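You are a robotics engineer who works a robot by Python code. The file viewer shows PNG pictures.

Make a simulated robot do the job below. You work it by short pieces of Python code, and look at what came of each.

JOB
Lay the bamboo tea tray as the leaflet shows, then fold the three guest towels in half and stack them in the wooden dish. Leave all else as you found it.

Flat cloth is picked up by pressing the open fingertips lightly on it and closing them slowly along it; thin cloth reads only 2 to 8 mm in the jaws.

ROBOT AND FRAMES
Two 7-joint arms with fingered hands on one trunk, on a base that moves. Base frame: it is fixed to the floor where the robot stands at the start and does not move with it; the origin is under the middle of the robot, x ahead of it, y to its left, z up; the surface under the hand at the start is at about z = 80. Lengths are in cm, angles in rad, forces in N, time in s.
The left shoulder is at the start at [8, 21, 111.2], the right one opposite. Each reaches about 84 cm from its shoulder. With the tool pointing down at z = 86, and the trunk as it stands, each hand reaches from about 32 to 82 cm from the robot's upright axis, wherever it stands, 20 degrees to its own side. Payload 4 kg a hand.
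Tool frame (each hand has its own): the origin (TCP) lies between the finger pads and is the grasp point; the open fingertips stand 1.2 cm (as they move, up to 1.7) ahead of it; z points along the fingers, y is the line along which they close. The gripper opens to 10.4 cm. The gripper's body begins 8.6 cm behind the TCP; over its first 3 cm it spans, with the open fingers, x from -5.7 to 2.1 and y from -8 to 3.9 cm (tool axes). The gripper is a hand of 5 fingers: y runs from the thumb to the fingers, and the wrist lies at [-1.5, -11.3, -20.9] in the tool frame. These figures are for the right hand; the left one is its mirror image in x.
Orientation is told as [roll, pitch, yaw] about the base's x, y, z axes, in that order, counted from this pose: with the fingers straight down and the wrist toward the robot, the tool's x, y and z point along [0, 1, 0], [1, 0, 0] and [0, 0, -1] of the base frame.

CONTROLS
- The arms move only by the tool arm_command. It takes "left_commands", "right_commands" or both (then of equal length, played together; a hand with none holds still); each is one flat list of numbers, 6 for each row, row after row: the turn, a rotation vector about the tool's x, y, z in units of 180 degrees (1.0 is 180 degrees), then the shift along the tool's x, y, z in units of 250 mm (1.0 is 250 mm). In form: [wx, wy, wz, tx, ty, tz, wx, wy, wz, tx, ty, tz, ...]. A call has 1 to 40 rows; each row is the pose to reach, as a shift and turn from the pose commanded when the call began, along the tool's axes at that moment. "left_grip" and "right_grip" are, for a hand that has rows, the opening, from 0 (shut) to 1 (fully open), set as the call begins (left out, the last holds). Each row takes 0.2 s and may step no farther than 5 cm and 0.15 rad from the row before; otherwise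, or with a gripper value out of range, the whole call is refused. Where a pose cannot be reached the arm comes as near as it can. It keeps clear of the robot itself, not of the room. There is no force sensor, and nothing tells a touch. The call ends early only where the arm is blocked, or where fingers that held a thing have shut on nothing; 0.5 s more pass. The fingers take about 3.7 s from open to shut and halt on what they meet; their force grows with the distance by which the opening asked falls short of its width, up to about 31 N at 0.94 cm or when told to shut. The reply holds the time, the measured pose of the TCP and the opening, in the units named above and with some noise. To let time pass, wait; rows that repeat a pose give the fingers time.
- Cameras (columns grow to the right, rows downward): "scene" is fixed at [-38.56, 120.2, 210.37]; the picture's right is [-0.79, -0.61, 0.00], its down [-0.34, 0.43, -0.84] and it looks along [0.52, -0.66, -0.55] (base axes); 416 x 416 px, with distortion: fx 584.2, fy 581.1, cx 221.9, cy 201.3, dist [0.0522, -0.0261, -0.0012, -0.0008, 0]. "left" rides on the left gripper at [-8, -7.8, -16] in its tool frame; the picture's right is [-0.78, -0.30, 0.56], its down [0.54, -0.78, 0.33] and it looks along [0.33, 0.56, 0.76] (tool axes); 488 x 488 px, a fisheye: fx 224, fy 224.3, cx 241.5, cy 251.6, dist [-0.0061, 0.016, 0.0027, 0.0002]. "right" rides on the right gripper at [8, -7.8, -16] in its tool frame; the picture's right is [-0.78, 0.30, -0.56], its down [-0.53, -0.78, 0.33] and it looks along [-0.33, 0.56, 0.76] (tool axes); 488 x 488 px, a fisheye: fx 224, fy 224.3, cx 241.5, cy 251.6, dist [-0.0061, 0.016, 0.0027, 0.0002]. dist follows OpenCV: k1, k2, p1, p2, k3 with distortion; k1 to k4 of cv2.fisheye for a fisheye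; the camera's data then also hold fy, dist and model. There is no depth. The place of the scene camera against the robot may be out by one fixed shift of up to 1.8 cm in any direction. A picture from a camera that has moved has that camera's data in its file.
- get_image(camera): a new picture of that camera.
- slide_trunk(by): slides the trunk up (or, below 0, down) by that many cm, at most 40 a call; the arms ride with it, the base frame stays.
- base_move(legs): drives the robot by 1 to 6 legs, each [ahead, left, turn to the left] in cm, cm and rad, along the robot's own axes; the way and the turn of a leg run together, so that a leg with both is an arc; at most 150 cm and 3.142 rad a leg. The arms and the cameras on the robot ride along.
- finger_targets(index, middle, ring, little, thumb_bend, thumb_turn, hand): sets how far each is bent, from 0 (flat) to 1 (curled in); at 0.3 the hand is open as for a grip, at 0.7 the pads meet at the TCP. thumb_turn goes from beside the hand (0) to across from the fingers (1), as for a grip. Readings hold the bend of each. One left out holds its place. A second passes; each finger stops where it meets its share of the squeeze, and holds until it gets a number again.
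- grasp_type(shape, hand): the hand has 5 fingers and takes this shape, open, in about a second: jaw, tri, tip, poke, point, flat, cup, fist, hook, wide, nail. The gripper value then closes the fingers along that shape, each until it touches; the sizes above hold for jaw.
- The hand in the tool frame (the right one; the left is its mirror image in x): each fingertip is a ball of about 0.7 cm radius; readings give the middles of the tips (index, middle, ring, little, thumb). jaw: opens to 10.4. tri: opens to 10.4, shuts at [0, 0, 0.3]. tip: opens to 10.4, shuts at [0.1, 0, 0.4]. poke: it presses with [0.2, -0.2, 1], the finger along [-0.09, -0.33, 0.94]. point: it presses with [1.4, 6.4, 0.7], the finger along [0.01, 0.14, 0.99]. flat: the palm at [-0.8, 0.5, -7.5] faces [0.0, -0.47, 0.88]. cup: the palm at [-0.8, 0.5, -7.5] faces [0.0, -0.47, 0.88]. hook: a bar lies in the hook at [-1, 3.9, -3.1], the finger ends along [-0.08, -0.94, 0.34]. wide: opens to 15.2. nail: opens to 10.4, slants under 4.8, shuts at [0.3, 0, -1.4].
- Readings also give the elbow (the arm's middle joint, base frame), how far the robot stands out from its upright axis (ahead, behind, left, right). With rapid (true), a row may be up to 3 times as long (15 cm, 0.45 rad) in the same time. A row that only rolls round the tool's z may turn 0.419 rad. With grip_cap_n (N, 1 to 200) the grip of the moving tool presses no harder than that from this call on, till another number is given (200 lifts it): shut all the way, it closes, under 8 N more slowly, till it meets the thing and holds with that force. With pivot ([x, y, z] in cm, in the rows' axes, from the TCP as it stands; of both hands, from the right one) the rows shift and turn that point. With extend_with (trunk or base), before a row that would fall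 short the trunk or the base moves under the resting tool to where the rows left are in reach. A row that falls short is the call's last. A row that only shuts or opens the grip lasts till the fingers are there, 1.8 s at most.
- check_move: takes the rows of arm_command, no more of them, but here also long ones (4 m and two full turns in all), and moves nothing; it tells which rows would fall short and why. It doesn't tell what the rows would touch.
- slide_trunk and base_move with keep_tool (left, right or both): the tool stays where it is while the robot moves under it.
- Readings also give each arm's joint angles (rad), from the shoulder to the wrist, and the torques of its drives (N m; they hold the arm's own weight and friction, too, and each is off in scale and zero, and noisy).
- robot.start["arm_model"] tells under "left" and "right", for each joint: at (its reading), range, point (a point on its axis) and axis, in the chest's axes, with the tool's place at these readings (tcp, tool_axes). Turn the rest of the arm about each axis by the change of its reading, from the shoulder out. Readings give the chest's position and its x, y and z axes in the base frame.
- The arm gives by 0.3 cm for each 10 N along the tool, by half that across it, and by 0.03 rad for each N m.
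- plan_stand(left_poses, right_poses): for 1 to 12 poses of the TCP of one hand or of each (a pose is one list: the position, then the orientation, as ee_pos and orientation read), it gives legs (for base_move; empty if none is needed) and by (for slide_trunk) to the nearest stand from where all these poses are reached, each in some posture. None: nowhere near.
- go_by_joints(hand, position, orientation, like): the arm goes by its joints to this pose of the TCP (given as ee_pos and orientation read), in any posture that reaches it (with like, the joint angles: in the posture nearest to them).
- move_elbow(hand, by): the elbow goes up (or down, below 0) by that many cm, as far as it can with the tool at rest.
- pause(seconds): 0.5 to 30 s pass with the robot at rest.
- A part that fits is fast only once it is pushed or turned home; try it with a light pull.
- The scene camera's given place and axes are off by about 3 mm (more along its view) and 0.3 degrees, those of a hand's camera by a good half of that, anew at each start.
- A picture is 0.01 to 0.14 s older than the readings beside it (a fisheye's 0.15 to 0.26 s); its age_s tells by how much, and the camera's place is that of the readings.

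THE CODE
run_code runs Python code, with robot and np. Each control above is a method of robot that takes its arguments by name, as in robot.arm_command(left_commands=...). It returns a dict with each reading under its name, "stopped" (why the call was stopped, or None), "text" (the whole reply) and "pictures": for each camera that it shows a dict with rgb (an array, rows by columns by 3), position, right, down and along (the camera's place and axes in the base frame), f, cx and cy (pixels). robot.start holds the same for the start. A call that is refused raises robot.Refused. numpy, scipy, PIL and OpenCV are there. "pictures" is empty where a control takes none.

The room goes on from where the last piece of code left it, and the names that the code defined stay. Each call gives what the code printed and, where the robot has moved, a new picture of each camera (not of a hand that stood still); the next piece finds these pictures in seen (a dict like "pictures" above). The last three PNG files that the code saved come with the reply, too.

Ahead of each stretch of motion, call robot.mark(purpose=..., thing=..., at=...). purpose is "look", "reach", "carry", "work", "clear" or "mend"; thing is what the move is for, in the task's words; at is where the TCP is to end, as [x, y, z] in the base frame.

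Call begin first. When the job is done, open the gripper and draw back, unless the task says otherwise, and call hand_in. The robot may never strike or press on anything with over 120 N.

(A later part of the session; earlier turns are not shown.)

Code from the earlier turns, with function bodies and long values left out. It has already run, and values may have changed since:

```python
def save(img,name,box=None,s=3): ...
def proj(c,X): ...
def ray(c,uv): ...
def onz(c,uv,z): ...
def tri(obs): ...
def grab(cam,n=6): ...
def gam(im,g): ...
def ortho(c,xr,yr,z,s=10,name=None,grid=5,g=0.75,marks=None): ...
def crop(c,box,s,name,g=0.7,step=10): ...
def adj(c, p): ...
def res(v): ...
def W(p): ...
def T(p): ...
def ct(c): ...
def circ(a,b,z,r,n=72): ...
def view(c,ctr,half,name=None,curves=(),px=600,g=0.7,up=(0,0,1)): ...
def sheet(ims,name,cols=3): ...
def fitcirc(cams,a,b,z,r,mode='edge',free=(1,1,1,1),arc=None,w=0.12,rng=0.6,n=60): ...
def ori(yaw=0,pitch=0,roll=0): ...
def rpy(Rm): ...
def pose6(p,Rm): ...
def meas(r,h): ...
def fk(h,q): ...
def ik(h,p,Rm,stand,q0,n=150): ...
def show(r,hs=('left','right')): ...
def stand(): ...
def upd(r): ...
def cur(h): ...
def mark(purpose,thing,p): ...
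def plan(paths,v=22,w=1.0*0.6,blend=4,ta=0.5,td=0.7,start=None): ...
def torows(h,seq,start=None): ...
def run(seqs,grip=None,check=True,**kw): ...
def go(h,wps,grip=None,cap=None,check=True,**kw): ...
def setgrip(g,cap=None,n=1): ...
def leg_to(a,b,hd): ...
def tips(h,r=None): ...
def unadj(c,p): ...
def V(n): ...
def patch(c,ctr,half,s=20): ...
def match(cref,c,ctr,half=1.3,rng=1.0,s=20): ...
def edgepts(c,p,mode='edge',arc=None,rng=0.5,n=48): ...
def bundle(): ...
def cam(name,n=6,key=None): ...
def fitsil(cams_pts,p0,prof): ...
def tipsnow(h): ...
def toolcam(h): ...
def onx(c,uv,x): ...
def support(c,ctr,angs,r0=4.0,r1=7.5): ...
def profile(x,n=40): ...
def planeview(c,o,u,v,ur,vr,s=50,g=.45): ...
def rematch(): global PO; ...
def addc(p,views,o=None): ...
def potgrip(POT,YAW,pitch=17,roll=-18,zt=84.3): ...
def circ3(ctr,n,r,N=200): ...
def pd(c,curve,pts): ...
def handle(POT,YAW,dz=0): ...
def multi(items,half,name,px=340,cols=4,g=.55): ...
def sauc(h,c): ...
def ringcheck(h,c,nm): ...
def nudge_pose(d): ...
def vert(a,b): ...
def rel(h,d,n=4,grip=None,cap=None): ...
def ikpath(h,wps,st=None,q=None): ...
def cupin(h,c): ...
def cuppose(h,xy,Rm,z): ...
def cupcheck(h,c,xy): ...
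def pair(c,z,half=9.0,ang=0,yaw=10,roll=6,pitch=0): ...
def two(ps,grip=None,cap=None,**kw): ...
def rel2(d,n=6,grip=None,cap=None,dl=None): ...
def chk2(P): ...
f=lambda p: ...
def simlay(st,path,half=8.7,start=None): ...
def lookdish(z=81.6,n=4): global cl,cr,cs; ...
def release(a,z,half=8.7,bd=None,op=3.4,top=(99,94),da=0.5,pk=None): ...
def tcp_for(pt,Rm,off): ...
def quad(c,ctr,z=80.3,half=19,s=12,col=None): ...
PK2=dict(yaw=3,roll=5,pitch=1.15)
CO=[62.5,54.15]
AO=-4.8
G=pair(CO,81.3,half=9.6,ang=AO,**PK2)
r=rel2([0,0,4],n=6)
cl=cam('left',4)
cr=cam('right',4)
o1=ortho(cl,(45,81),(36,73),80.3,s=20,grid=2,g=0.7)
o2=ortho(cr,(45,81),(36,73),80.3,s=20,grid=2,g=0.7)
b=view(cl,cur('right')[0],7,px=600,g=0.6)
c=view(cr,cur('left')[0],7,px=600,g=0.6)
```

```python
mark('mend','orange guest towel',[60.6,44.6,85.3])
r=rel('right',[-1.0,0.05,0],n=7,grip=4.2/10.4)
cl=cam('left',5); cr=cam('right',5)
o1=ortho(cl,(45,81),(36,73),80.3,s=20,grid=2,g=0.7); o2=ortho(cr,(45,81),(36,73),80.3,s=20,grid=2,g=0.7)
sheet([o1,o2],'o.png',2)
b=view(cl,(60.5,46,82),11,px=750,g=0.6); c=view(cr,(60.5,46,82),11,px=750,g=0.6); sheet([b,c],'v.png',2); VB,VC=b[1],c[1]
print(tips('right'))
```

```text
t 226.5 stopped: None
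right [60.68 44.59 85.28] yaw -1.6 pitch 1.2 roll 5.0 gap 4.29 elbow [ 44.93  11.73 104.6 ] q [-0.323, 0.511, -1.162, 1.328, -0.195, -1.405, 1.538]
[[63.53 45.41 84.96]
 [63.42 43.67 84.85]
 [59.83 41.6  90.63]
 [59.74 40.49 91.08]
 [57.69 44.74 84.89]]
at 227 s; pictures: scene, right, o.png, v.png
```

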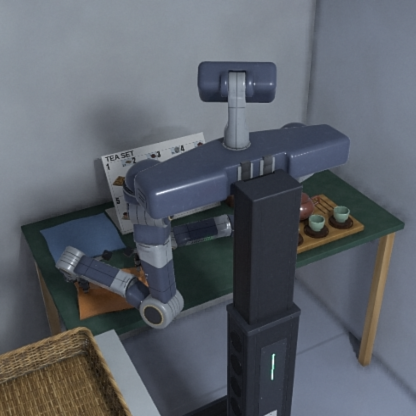

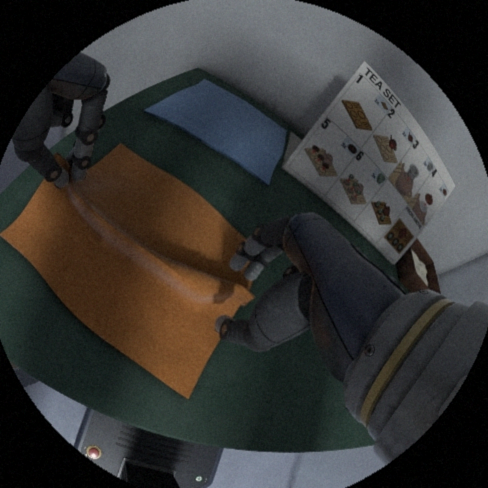

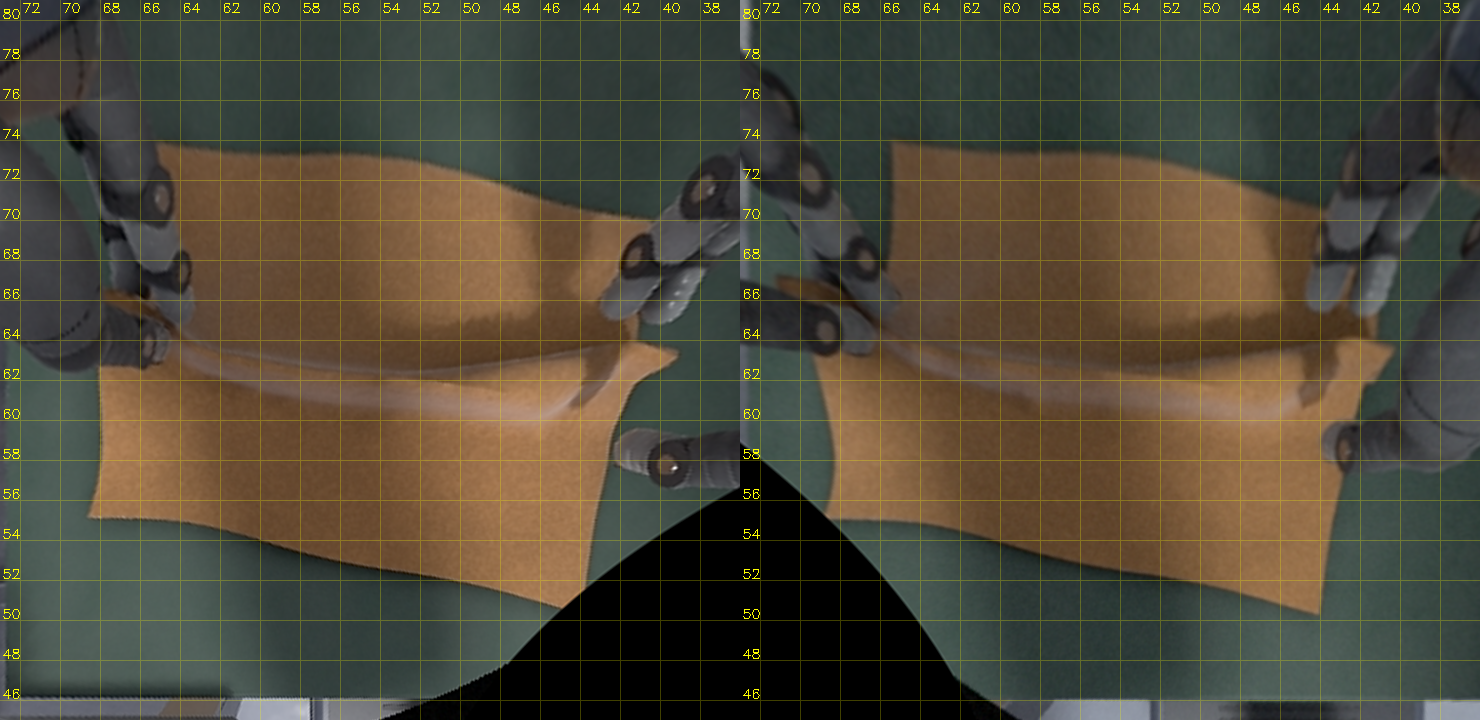

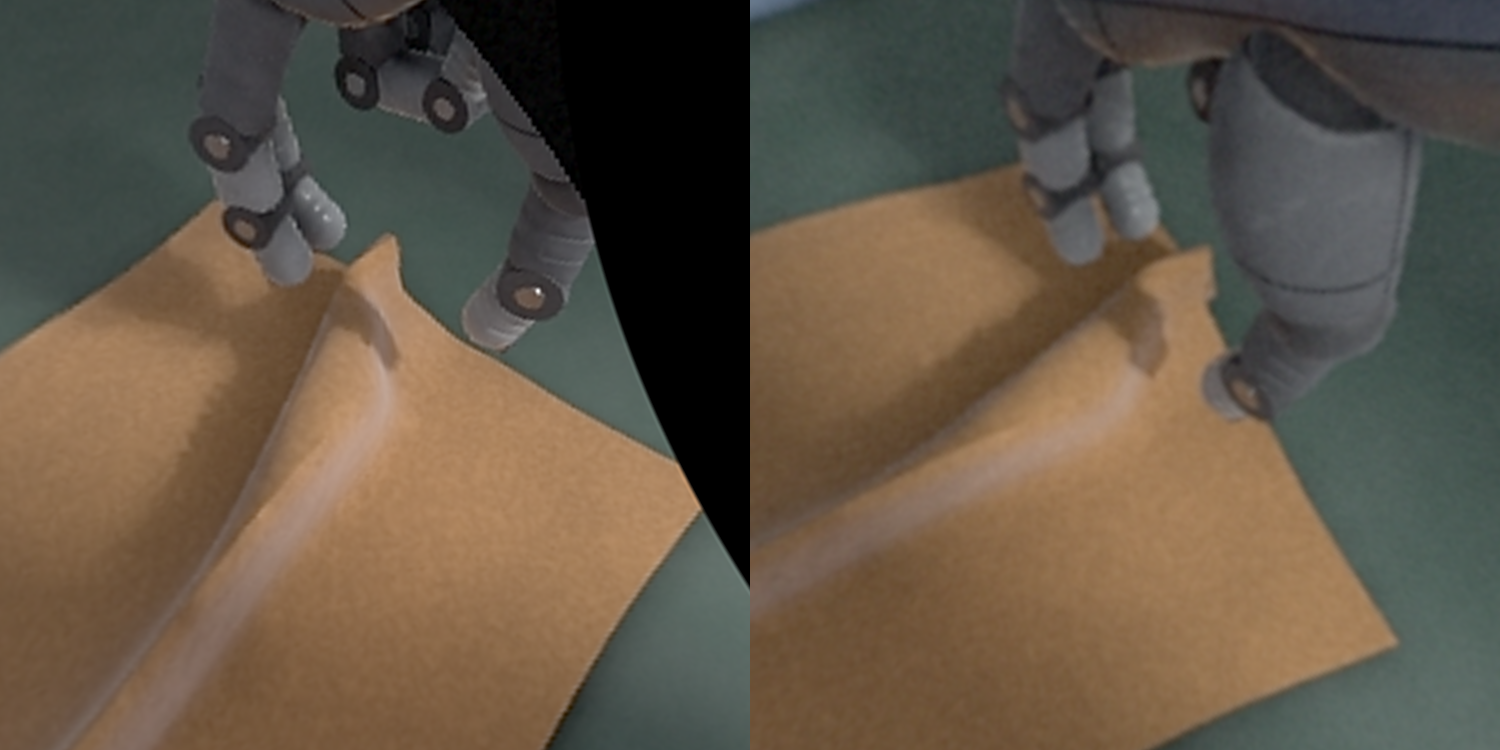

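```python
Rg=ori(-8,1.0,4)
print(cl['position'], np.array([60.6,45.2,81.3])+Rg@np.array([8,-7.8,-16]))
mark('mend','orange guest towel',[60.55,45.2,81.3])
r=go('right',[([60.7,45.2,83.6],Rg),([60.55,45.2,81.18],Rg)],grip=4.8/10.4,v=[6,5],blend=1)
print(tips('right'))
cl=cam('left',3); cr=cam('right',3)
b=view(cl,(60.5,46,82),9,px=700,g=0.6); c=view(cr,(60.5,46,82),9,px=700,g=0.6); sheet([b,c],'v.png',2)
```

```text
[ 54.36  58.26 101.71] [53.55 53.12 97.68]
t 228.3 stopped: None
right [60.6  45.25 81.45] yaw -8.2 pitch 1.1 roll 3.8 gap 4.82 elbow [ 45.03  14.27 105.1 ] q [-0.483, 0.546, -1.103, 1.121, -0.19, -1.389, 1.712]
[[63.77 45.69 81.21]
 [63.56 43.97 81.02]
 [59.37 42.57 86.8 ]
 [59.23 41.41 87.33]
 [57.47 45.71 81.07]]
at 228 s; pictures: scene, right, v.png
```

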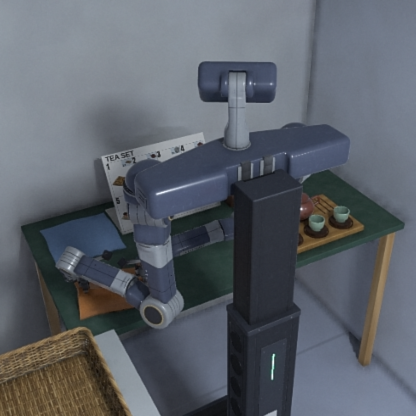

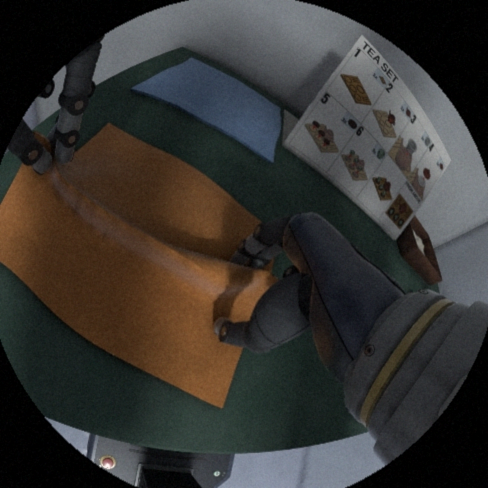

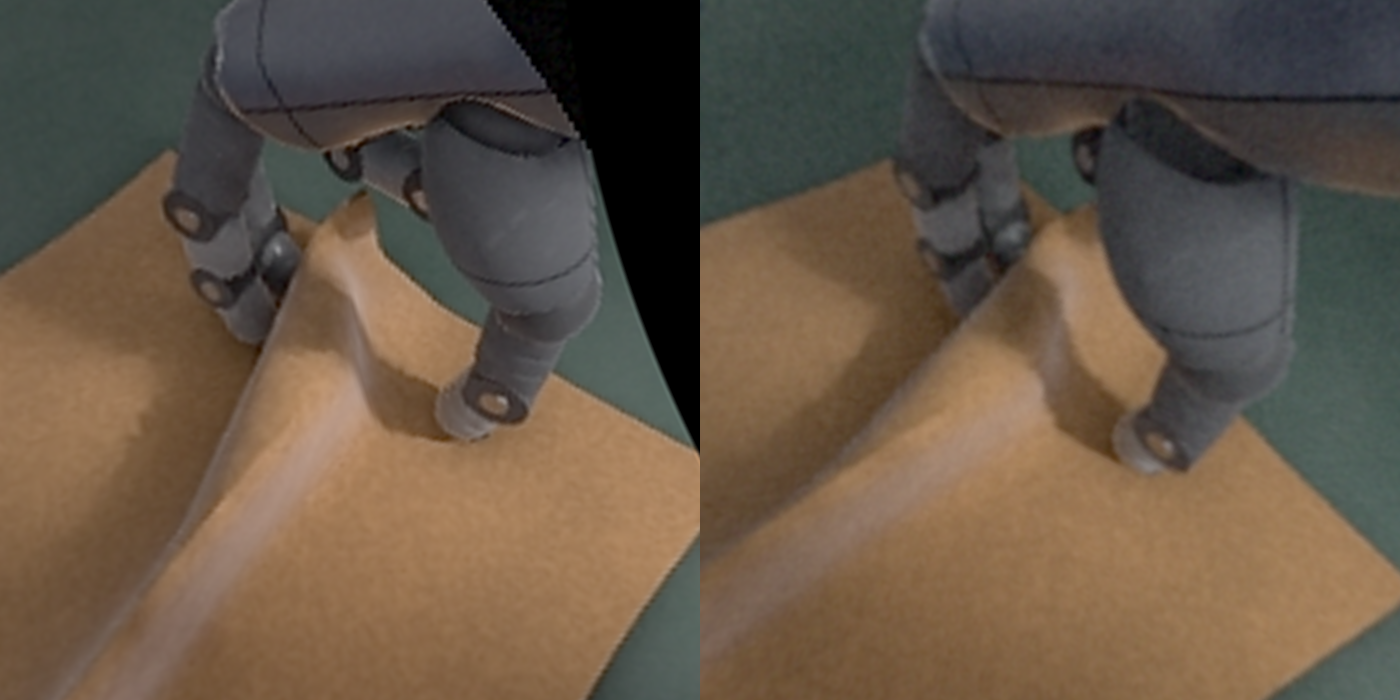

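```python
r=setgrip({'right':0},cap=18,n=9)
print(r['right_fingertips'],tips('right'))
cl=cam('left',3); cr=cam('right',3)
b=view(cl,(60.5,46,82),9,px=700,g=0.6); c=view(cr,(60.5,46,82),9,px=700,g=0.6); sheet([b,c],'v.png',2)
o1=ortho(cl,(45,81),(36,73),80.3,s=20,grid=2,g=0.7); o2=ortho(cr,(45,81),(36,73),80.3,s=20,grid=2,g=0.7)
sheet([o1,o2],'o.png',2)
```

```text
t 232.3 stopped: None
right [60.4  45.33 81.37] yaw -8.1 pitch 0.8 roll 4.0 gap 0.4 elbow [ 44.93  14.23 105.  ] q [-0.482, 0.543, -1.103, 1.124, -0.188, -1.386, 1.71]
[[1.11, 0.05, 0.31], [-0.82, 0.55, -0.07], [-2.51, -0.36, -6.51], [-3.75, -0.64, -7.13], [0.02, -1.41, 0.27]] [[60.61 46.44 81.14]
 [60.83 44.43 81.39]
 [59.54 42.46 87.68]
 [59.07 41.23 88.21]
 [59.01 45.56 81.08]]
at 232 s; pictures: scene, right, v.png, o.png
```

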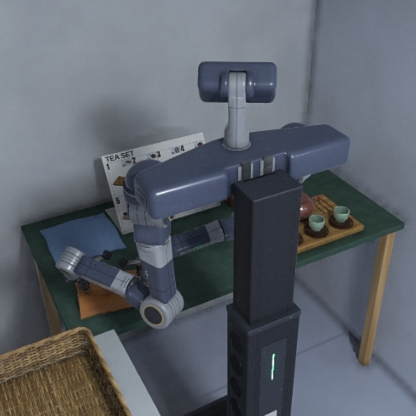

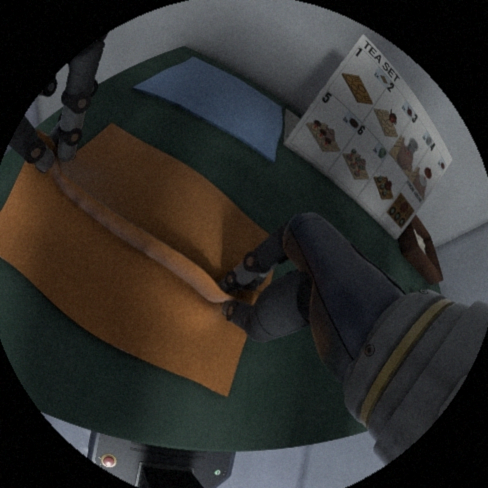

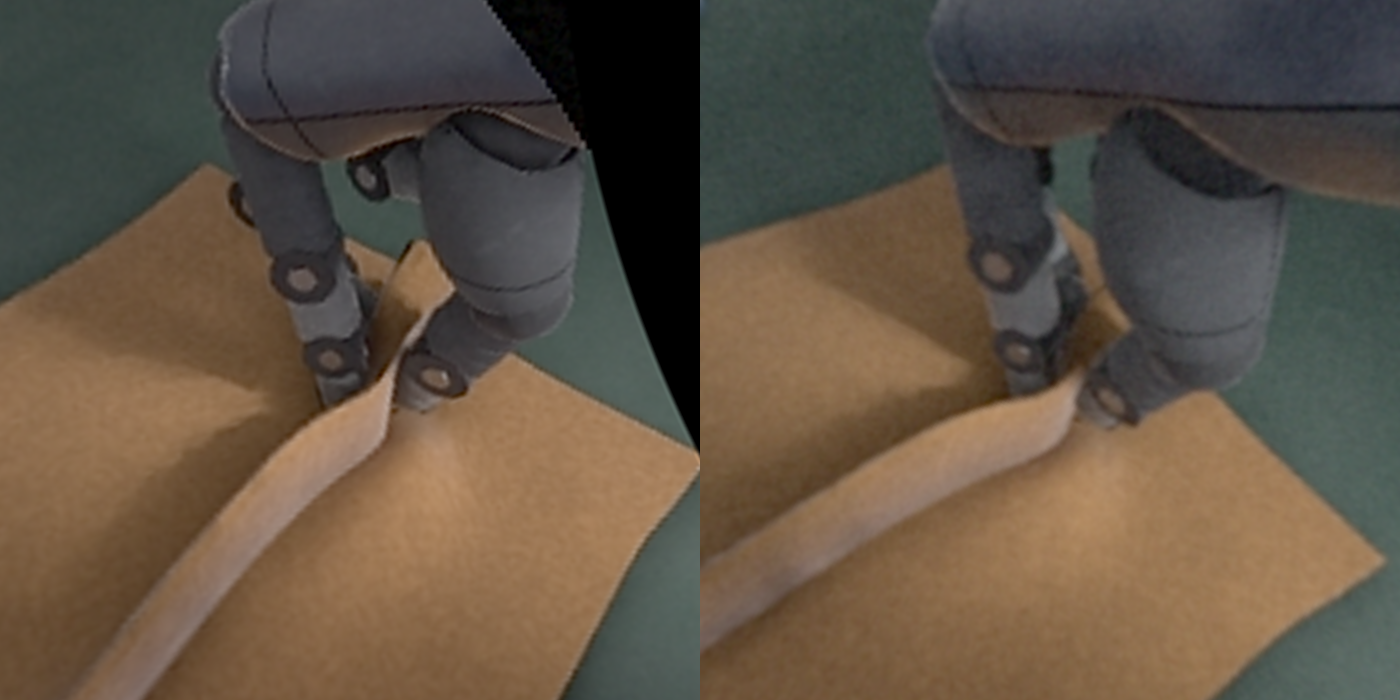

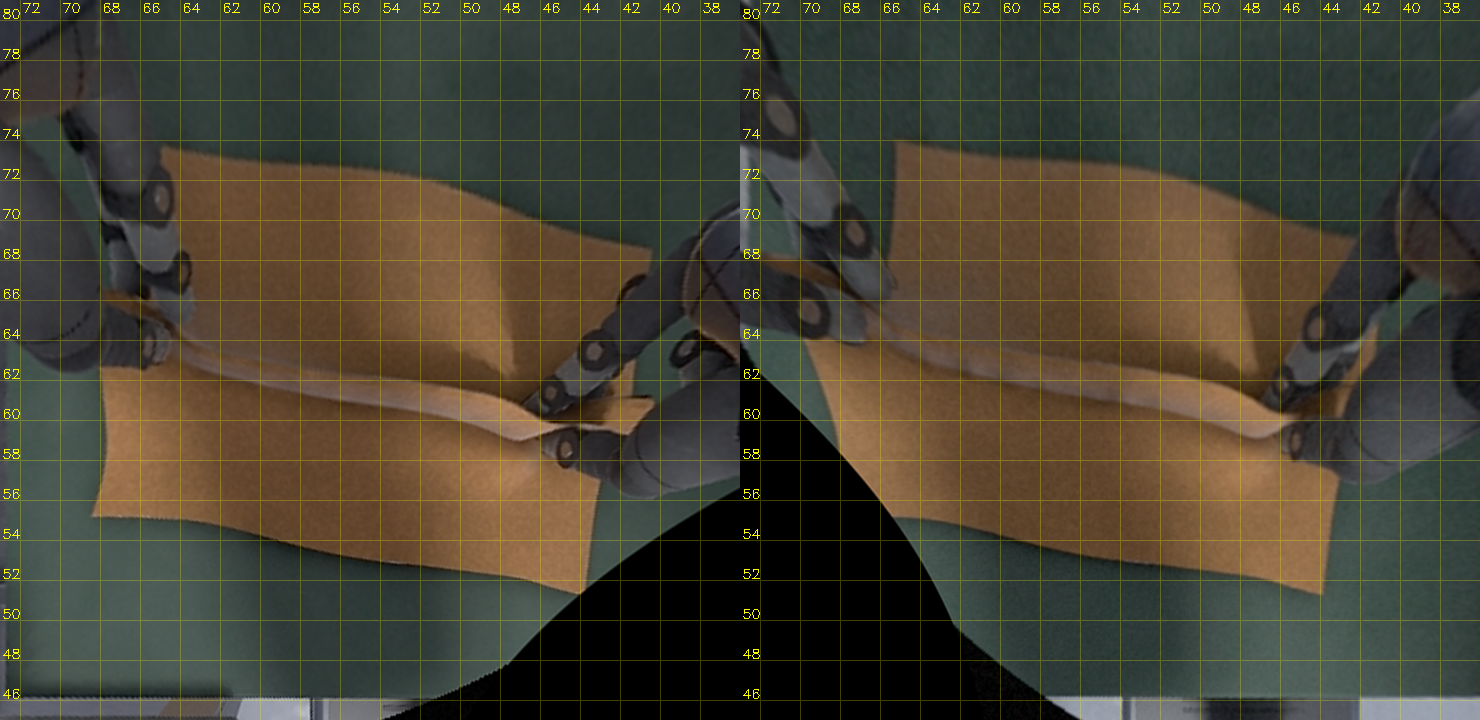

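```python
PK3=dict(yaw=6,roll=5,pitch=1.0)
def pr(c,z,half=9.3,ang=0,dz=0,da=0,pk=None):
    P=pair(c,z,half=half,ang=ang,**(pk or PK3)); P['right']=(P['right'][0]+[da,0,dz],P['right'][1]); return P
P1={'left':(np.array([63.2,63.6,87.6]),ori(-8.5,1,-5)),'right':(np.array([60.6,45.25,85.3]),ori(-2,1,5))}
P2=pr([62,54.3],96,ang=-6,dz=-1.6); P3=pr([66,33.5],99,dz=-1.6)
mark('work','orange guest towel',P3['right'][0])
r=two([P1,P2,P3],v=[7,12,18],blend=3)
print(r['left_fingertips'],r['right_fingertips'])
cs=cam('scene',8); cl=cam('left',3); cr=cam('right',3)
a=view(cs,(66,33.5,92),17,px=600); b=view(cl,(66,33.5,92),16,px=600); c=view(cr,(66,33.5,92),16,px=600)
sheet([a,b,c],'v.png',3); VA,VB,VC=a[1],b[1],c[1]
```

```text
t 237.1 stopped: None
left [65.92 42.77 98.99] yaw -6.1 pitch 1.0 roll -4.9 gap 0.43 elbow [ 30.63  48.47 101.2 ] q [-1.157, 0.105, 1.049, 2.11, -0.01, -1.497, 0.007]
right [66.07 24.1  97.23] yaw 6.0 pitch 1.1 roll 5.1 gap 0.4 elbow [ 35.47   2.32 102.2 ] q [0.742, 0.281, -1.323, 2.0, 0.007, -1.445, 0.578]
[[-0.78, 0.29, 0.39], [0.94, 0.72, 0.14], [2.51, -0.48, -6.69], [3.71, -0.6, -6.97], [-0.04, -1.21, 0.34]] [[1.11, 0.05, 0.31], [-0.98, 0.6, -0.04], [-2.51, -0.36, -6.51], [-3.75, -0.64, -7.13], [-0.07, -1.35, 0.2]]
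at 238 s; pictures: scene, right, left, v.png
```

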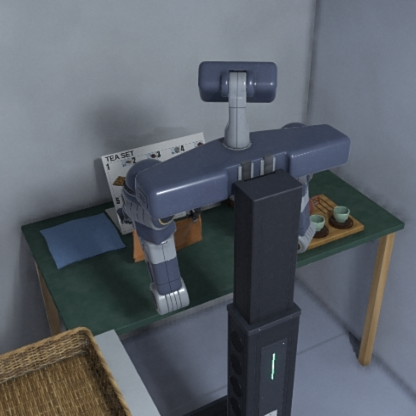

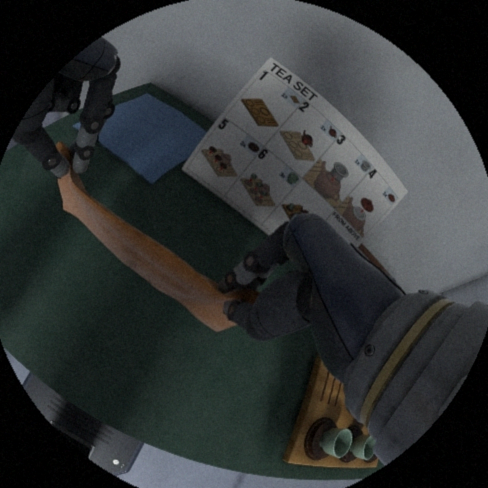

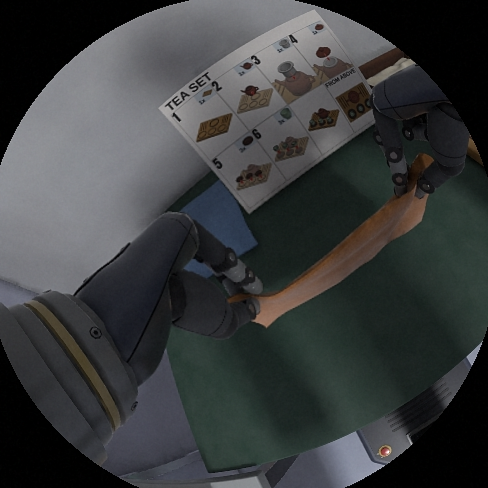

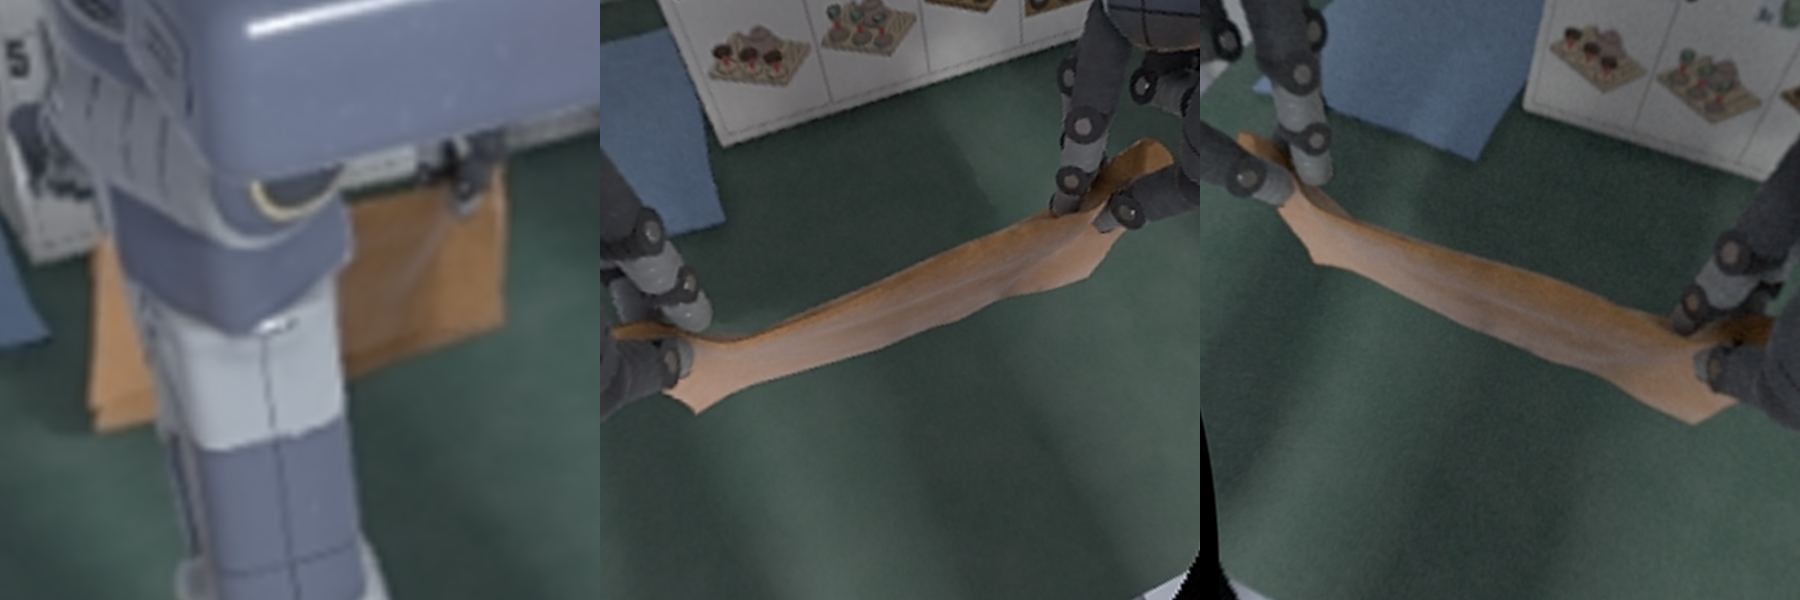

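```python
print('NL',tri([(VB,(97,413)),(VC,(114,262))])); print('NR',tri([(VB,(488,276)),(VC,(495,424))]))
cs=cam('scene',16)
a=view(cs,(66,45,90),6,px=600); b=view(cs,(66,23,91),6,px=600)
nl=tri([(VB,(97,413)),(VC,(114,262))])[0]; nr=tri([(VB,(488,276)),(VC,(495,424))])[0]
print(proj(a[1],np.array([nl,nl-[0,0,1]])),proj(b[1],np.array([nr,nr-[0,0,1]])))
sheet([a,b],'v.png',2)
```

```text
NL (array([65.22, 45.93, 88.82]), [0.06, 0.06])
NR (array([64.62, 21.14, 88.  ]), [0.06, 0.06])
[[268.33 378.13]
 [268.43 417.31]] [[413.06 432.94]
 [412.73 472.55]]
at 238 s; pictures: v.png
```

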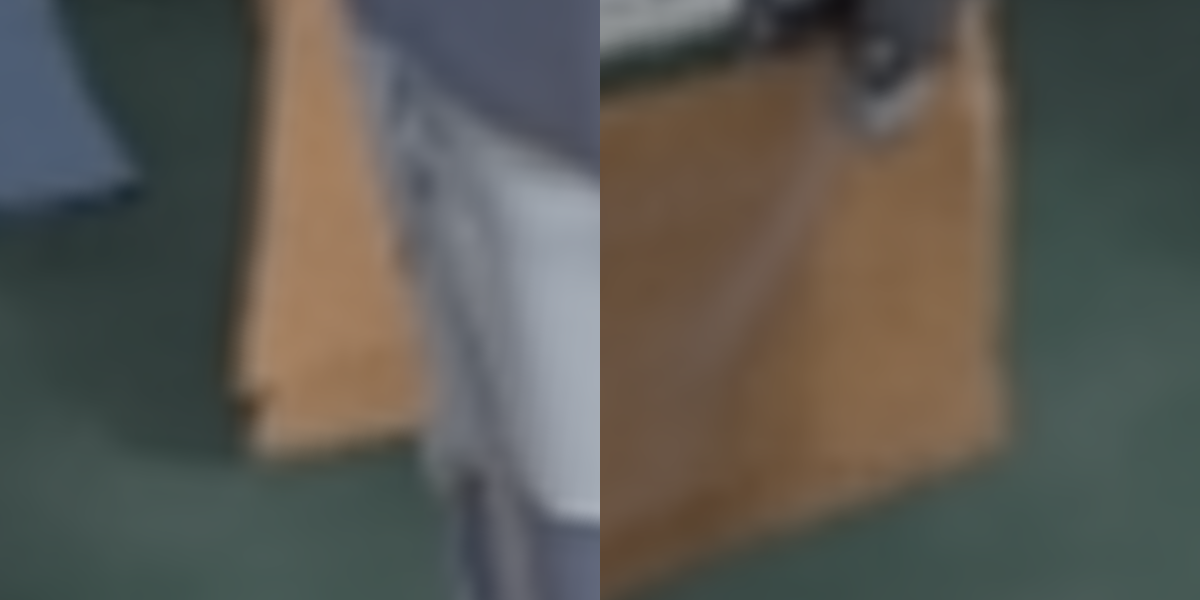

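```python
mark('carry','orange guest towel',[82,-20.5,97.3])
r=upd(robot.base_move(legs=[leg_to(39.4,-14.5,0)])); show(r); print(stand(), r['stopped'])
print(r['left_fingertips'],r['right_fingertips'])
lookdish(81.3,3)
```

```text
t 241.1 stopped: None
left [81.82 -1.04 99.03] yaw -5.8 pitch 1.0 roll -4.9 gap 0.43 elbow [ 46.47   4.34 101.3 ] q [-1.154, 0.108, 1.049, 2.11, -0.012, -1.499, 0.002]
right [ 82.03 -19.75  97.27] yaw 6.3 pitch 1.0 roll 5.2 gap 0.4 elbow [ 51.56 -41.6  102.2 ] q [0.738, 0.284, -1.321, 2.0, 0.01, -1.447, 0.579]
(np.float64(38.97412406315772), np.float64(-13.91911468124285), np.float64(-0.19126960036374993), 131.18) None
[[-0.78, 0.29, 0.39], [0.94, 0.72, 0.14], [2.51, -0.48, -6.69], [3.71, -0.6, -6.97], [-0.04, -1.21, 0.34]] [[1.11, 0.05, 0.31], [-0.98, 0.6, -0.04], [-2.51, -0.36, -6.51], [-3.75, -0.64, -7.13], [-0.07, -1.35, 0.2]]
at 241 s; pictures: scene, right, left, v.png, o.png
```

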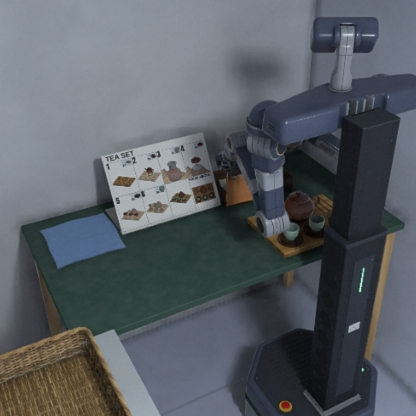

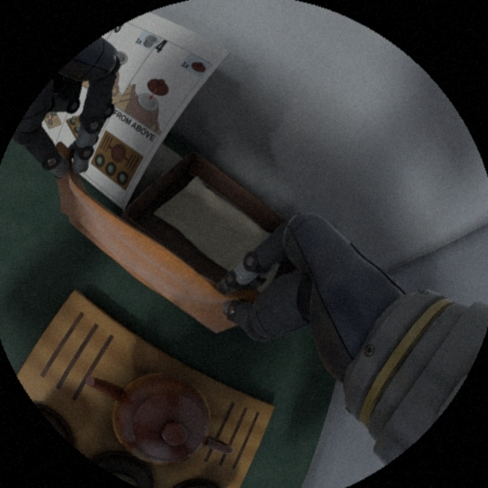

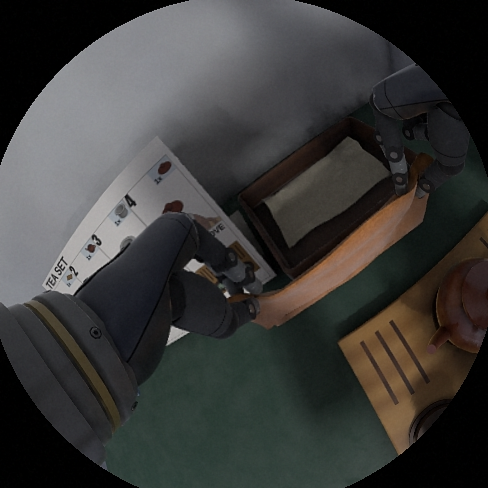

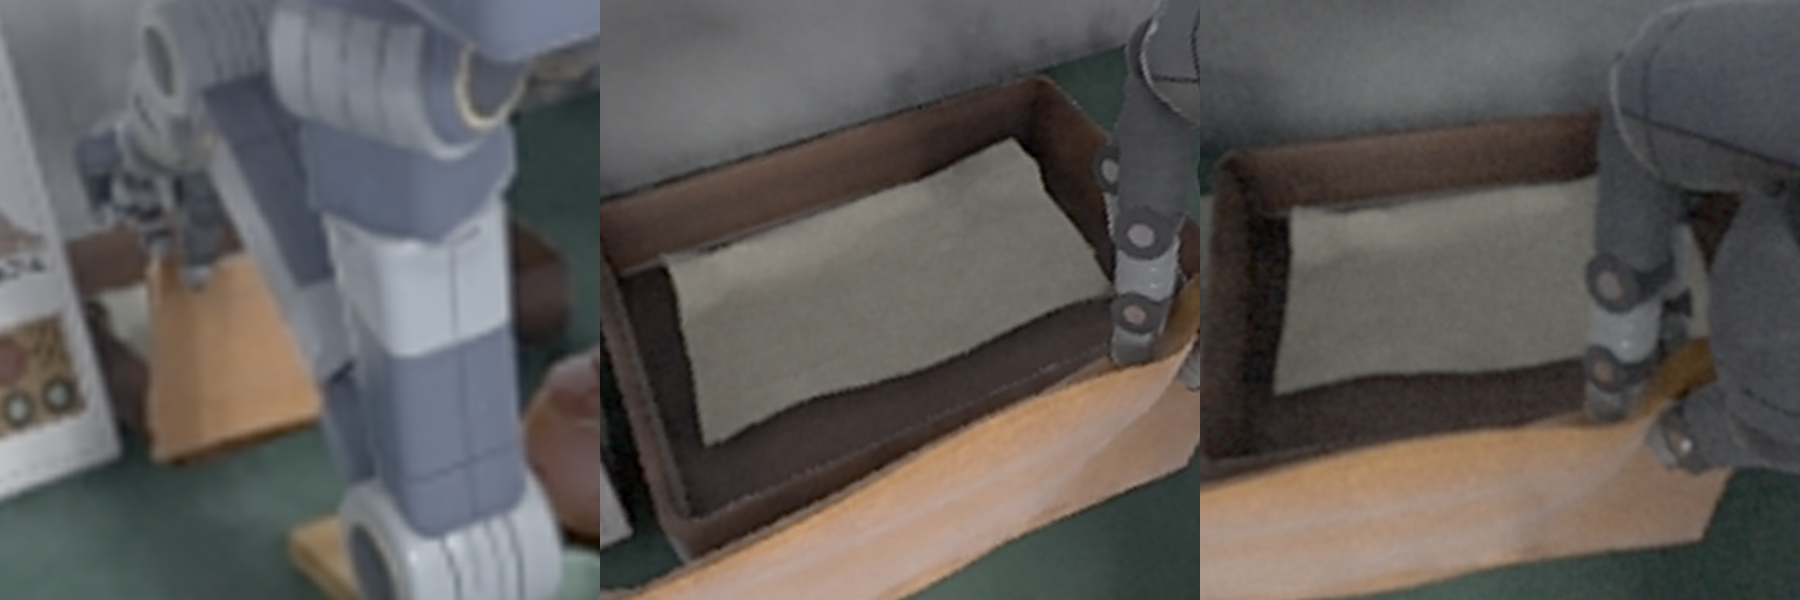

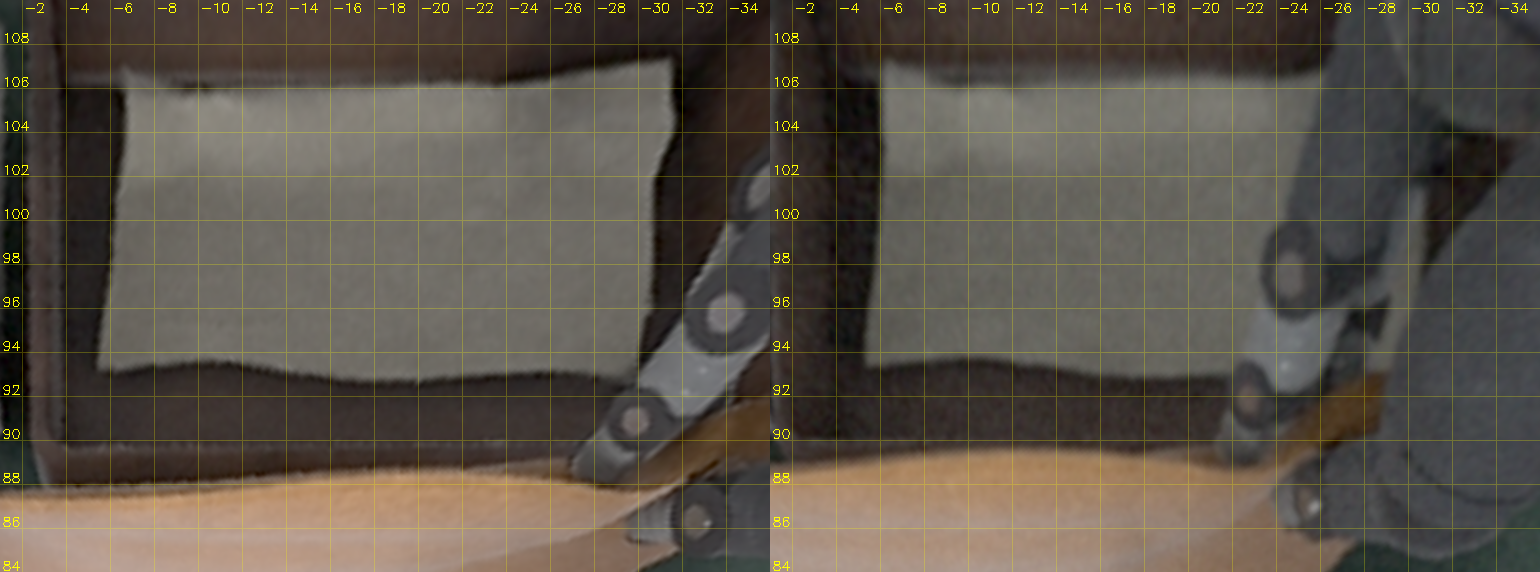

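```python
BD=-18.35
LAY=[pr([a,BD],z,dz=dz,da=da) for a,z,dz,da in [(82.8,94.5,-1.4,0),(88,92.5,-1.2,-0.2),(94.5,90.2,-0.8,-0.7),(99.2,88.0,-0.4,-1.2),(101.8,84.2,0,-1.5)]]
mark('carry','orange guest towel',LAY[-1]['right'][0])
r=two(LAY,v=[13,13,12,9,6],blend=3)
print(r['left_fingertips'],r['right_fingertips'])
lookdish(81.9)
```

```text
t 245.5 stopped: None
left [101.77  -9.1   84.18] yaw -5.8 pitch 1.0 roll -4.9 gap 0.43 elbow [ 60.21  -5.32 107.1 ] q [-0.674, 0.682, 0.869, 0.934, -0.33, -0.785, -0.147]
right [100.29 -27.7   84.25] yaw 5.8 pitch 1.2 roll 4.7 gap 0.4 elbow [ 61.7  -45.18 107.1 ] q [0.511, 0.667, -1.121, 1.087, 0.408, -0.789, 0.431]
[[-0.78, 0.29, 0.39], [0.94, 0.72, 0.14], [2.51, -0.48, -6.69], [3.71, -0.6, -6.97], [-0.04, -1.21, 0.34]] [[1.11, 0.05, 0.31], [-0.98, 0.6, -0.04], [-2.51, -0.36, -6.51], [-3.75, -0.64, -7.13], [-0.07, -1.35, 0.2]]
at 245 s; pictures: scene, right, left, v.png, o.png
```

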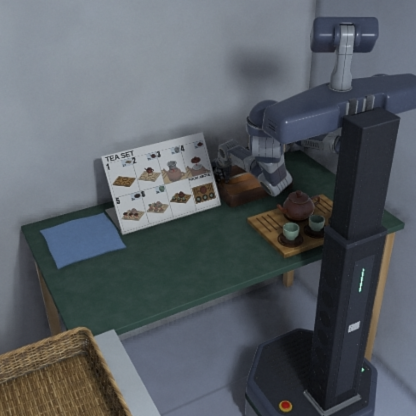

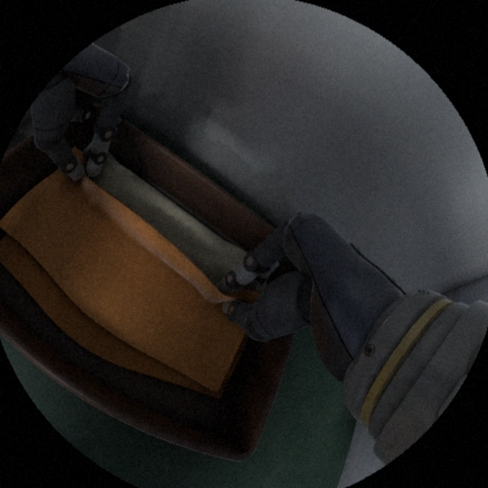

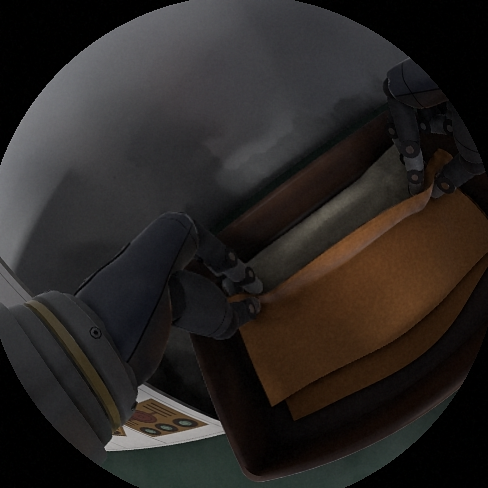

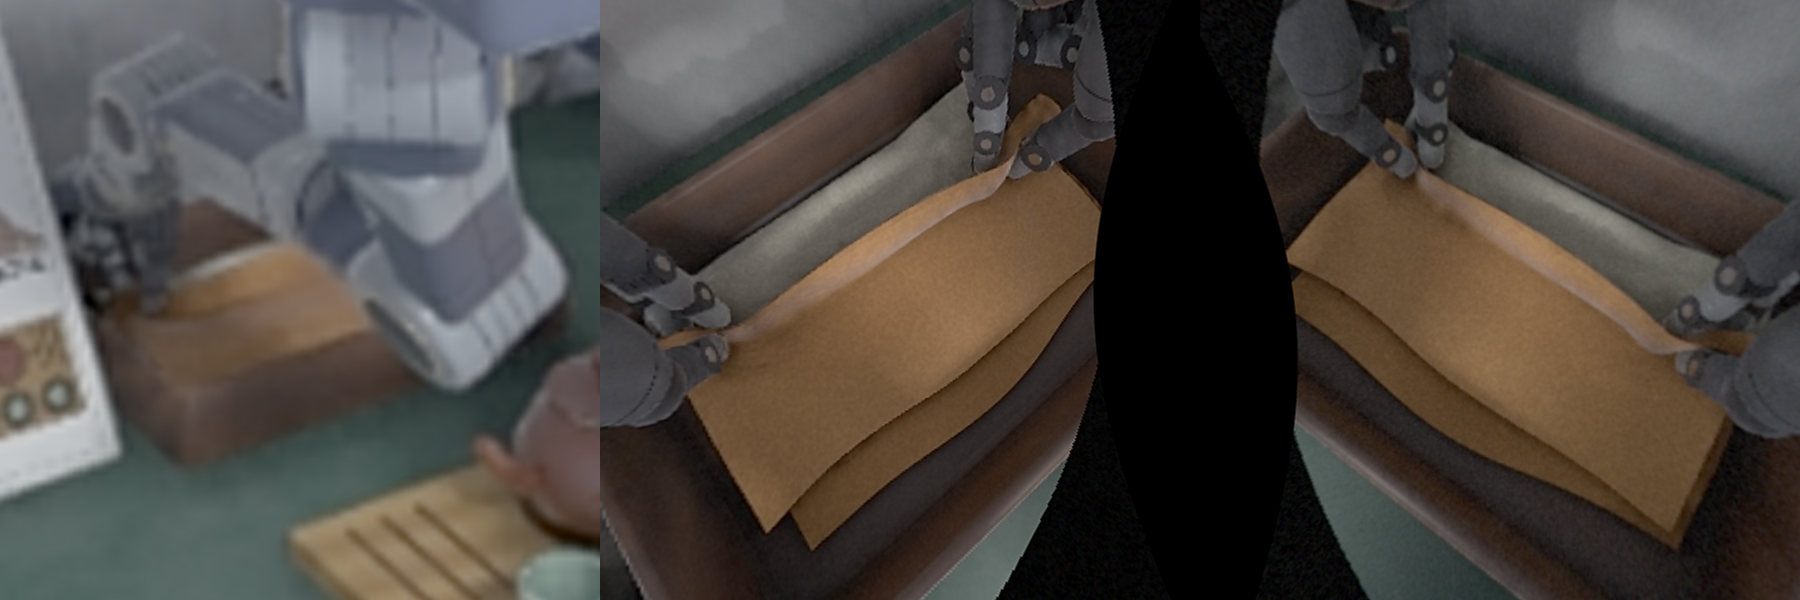

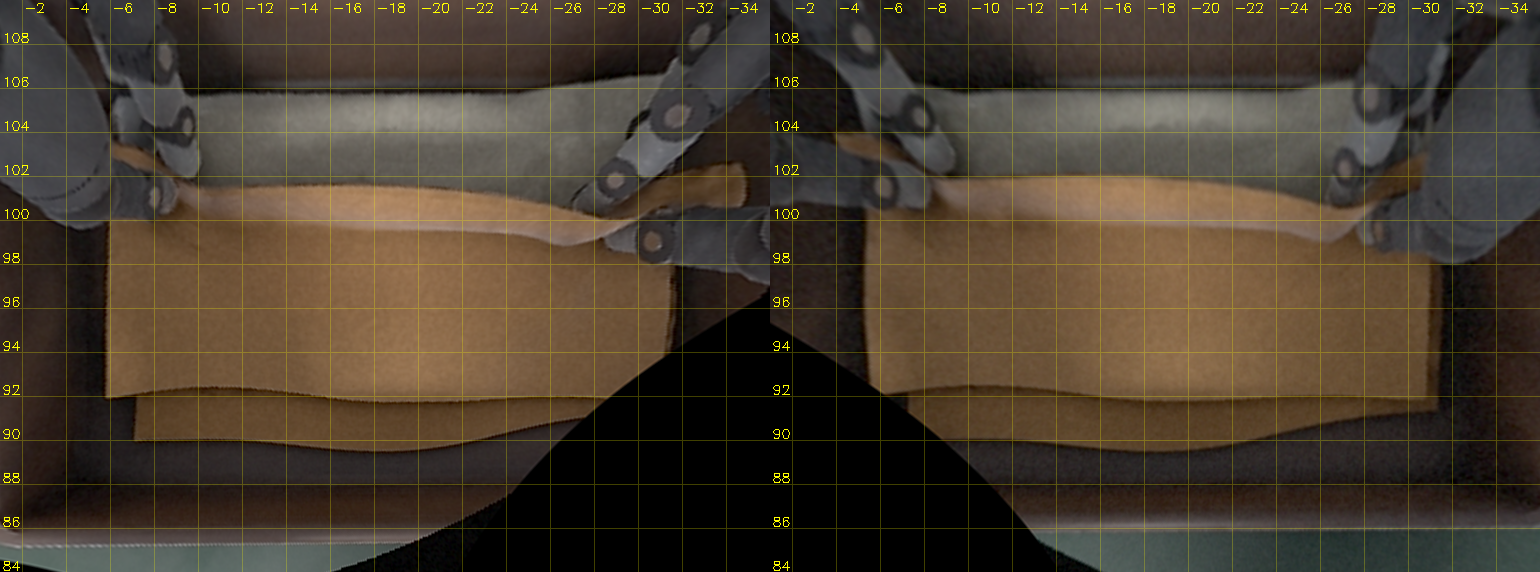

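```python
E=pr([102.8,BD],84.0,da=-1.2)
mark('carry','orange guest towel',E['right'][0])
r=two([E],v=5)
def release2(E,op=3.0,top=((98,-18.6),93),da=0.1,back=0):
    up=lambda d:{h:(E[h][0]+d,E[h][1]) for h in E}
    W_=[up(np.array([da,0,1.0])),up(np.array([da-0.3,0,5])),pr(top[0],top[1],half=9.4)]
    seq=plan({h:[w[h] for w in W_] for h in E},v=[1.8,8,14],blend=1.5,ta=0.6)
    seq={h:[cur(h)]*1+seq[h] for h in seq}
    r=run(seq,{'left':op/10.4,'right':op/10.4}); show(r); return r
mark('clear','orange guest towel',[98,-28,93])
r=release2(E)
lookdish(81.9)
```

```text
t 246.9 stopped: None
left [102.78  -9.02  84.02] yaw -6.3 pitch 0.9 roll -4.9 gap 0.4 elbow [ 61.34  -5.16 107.7 ] q [-0.632, 0.716, 0.857, 0.873, -0.339, -0.764, -0.164]
right [101.63 -27.61  84.04] yaw 6.2 pitch 0.7 roll 5.1 gap 0.4 elbow [ 63.1 -44.9 107.9] q [0.461, 0.712, -1.101, 1.005, 0.469, -0.763, 0.401]
t 251.0 stopped: None
left [97.98 -9.17 92.99] yaw -5.9 pitch 0.8 roll -5.1 gap 3.04 elbow [ 57.27  -6.58 106.4 ] q [-0.84, 0.642, 0.89, 1.339, -0.319, -1.108, -0.134]
right [ 97.97 -27.91  92.99] yaw 5.9 pitch 1.2 roll 5.3 gap 3.07 elbow [ 60.83 -47.19 107.5 ] q [0.627, 0.689, -1.121, 1.408, 0.429, -1.072, 0.447]
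at 251 s; pictures: scene, right, left, v.png, o.png
```

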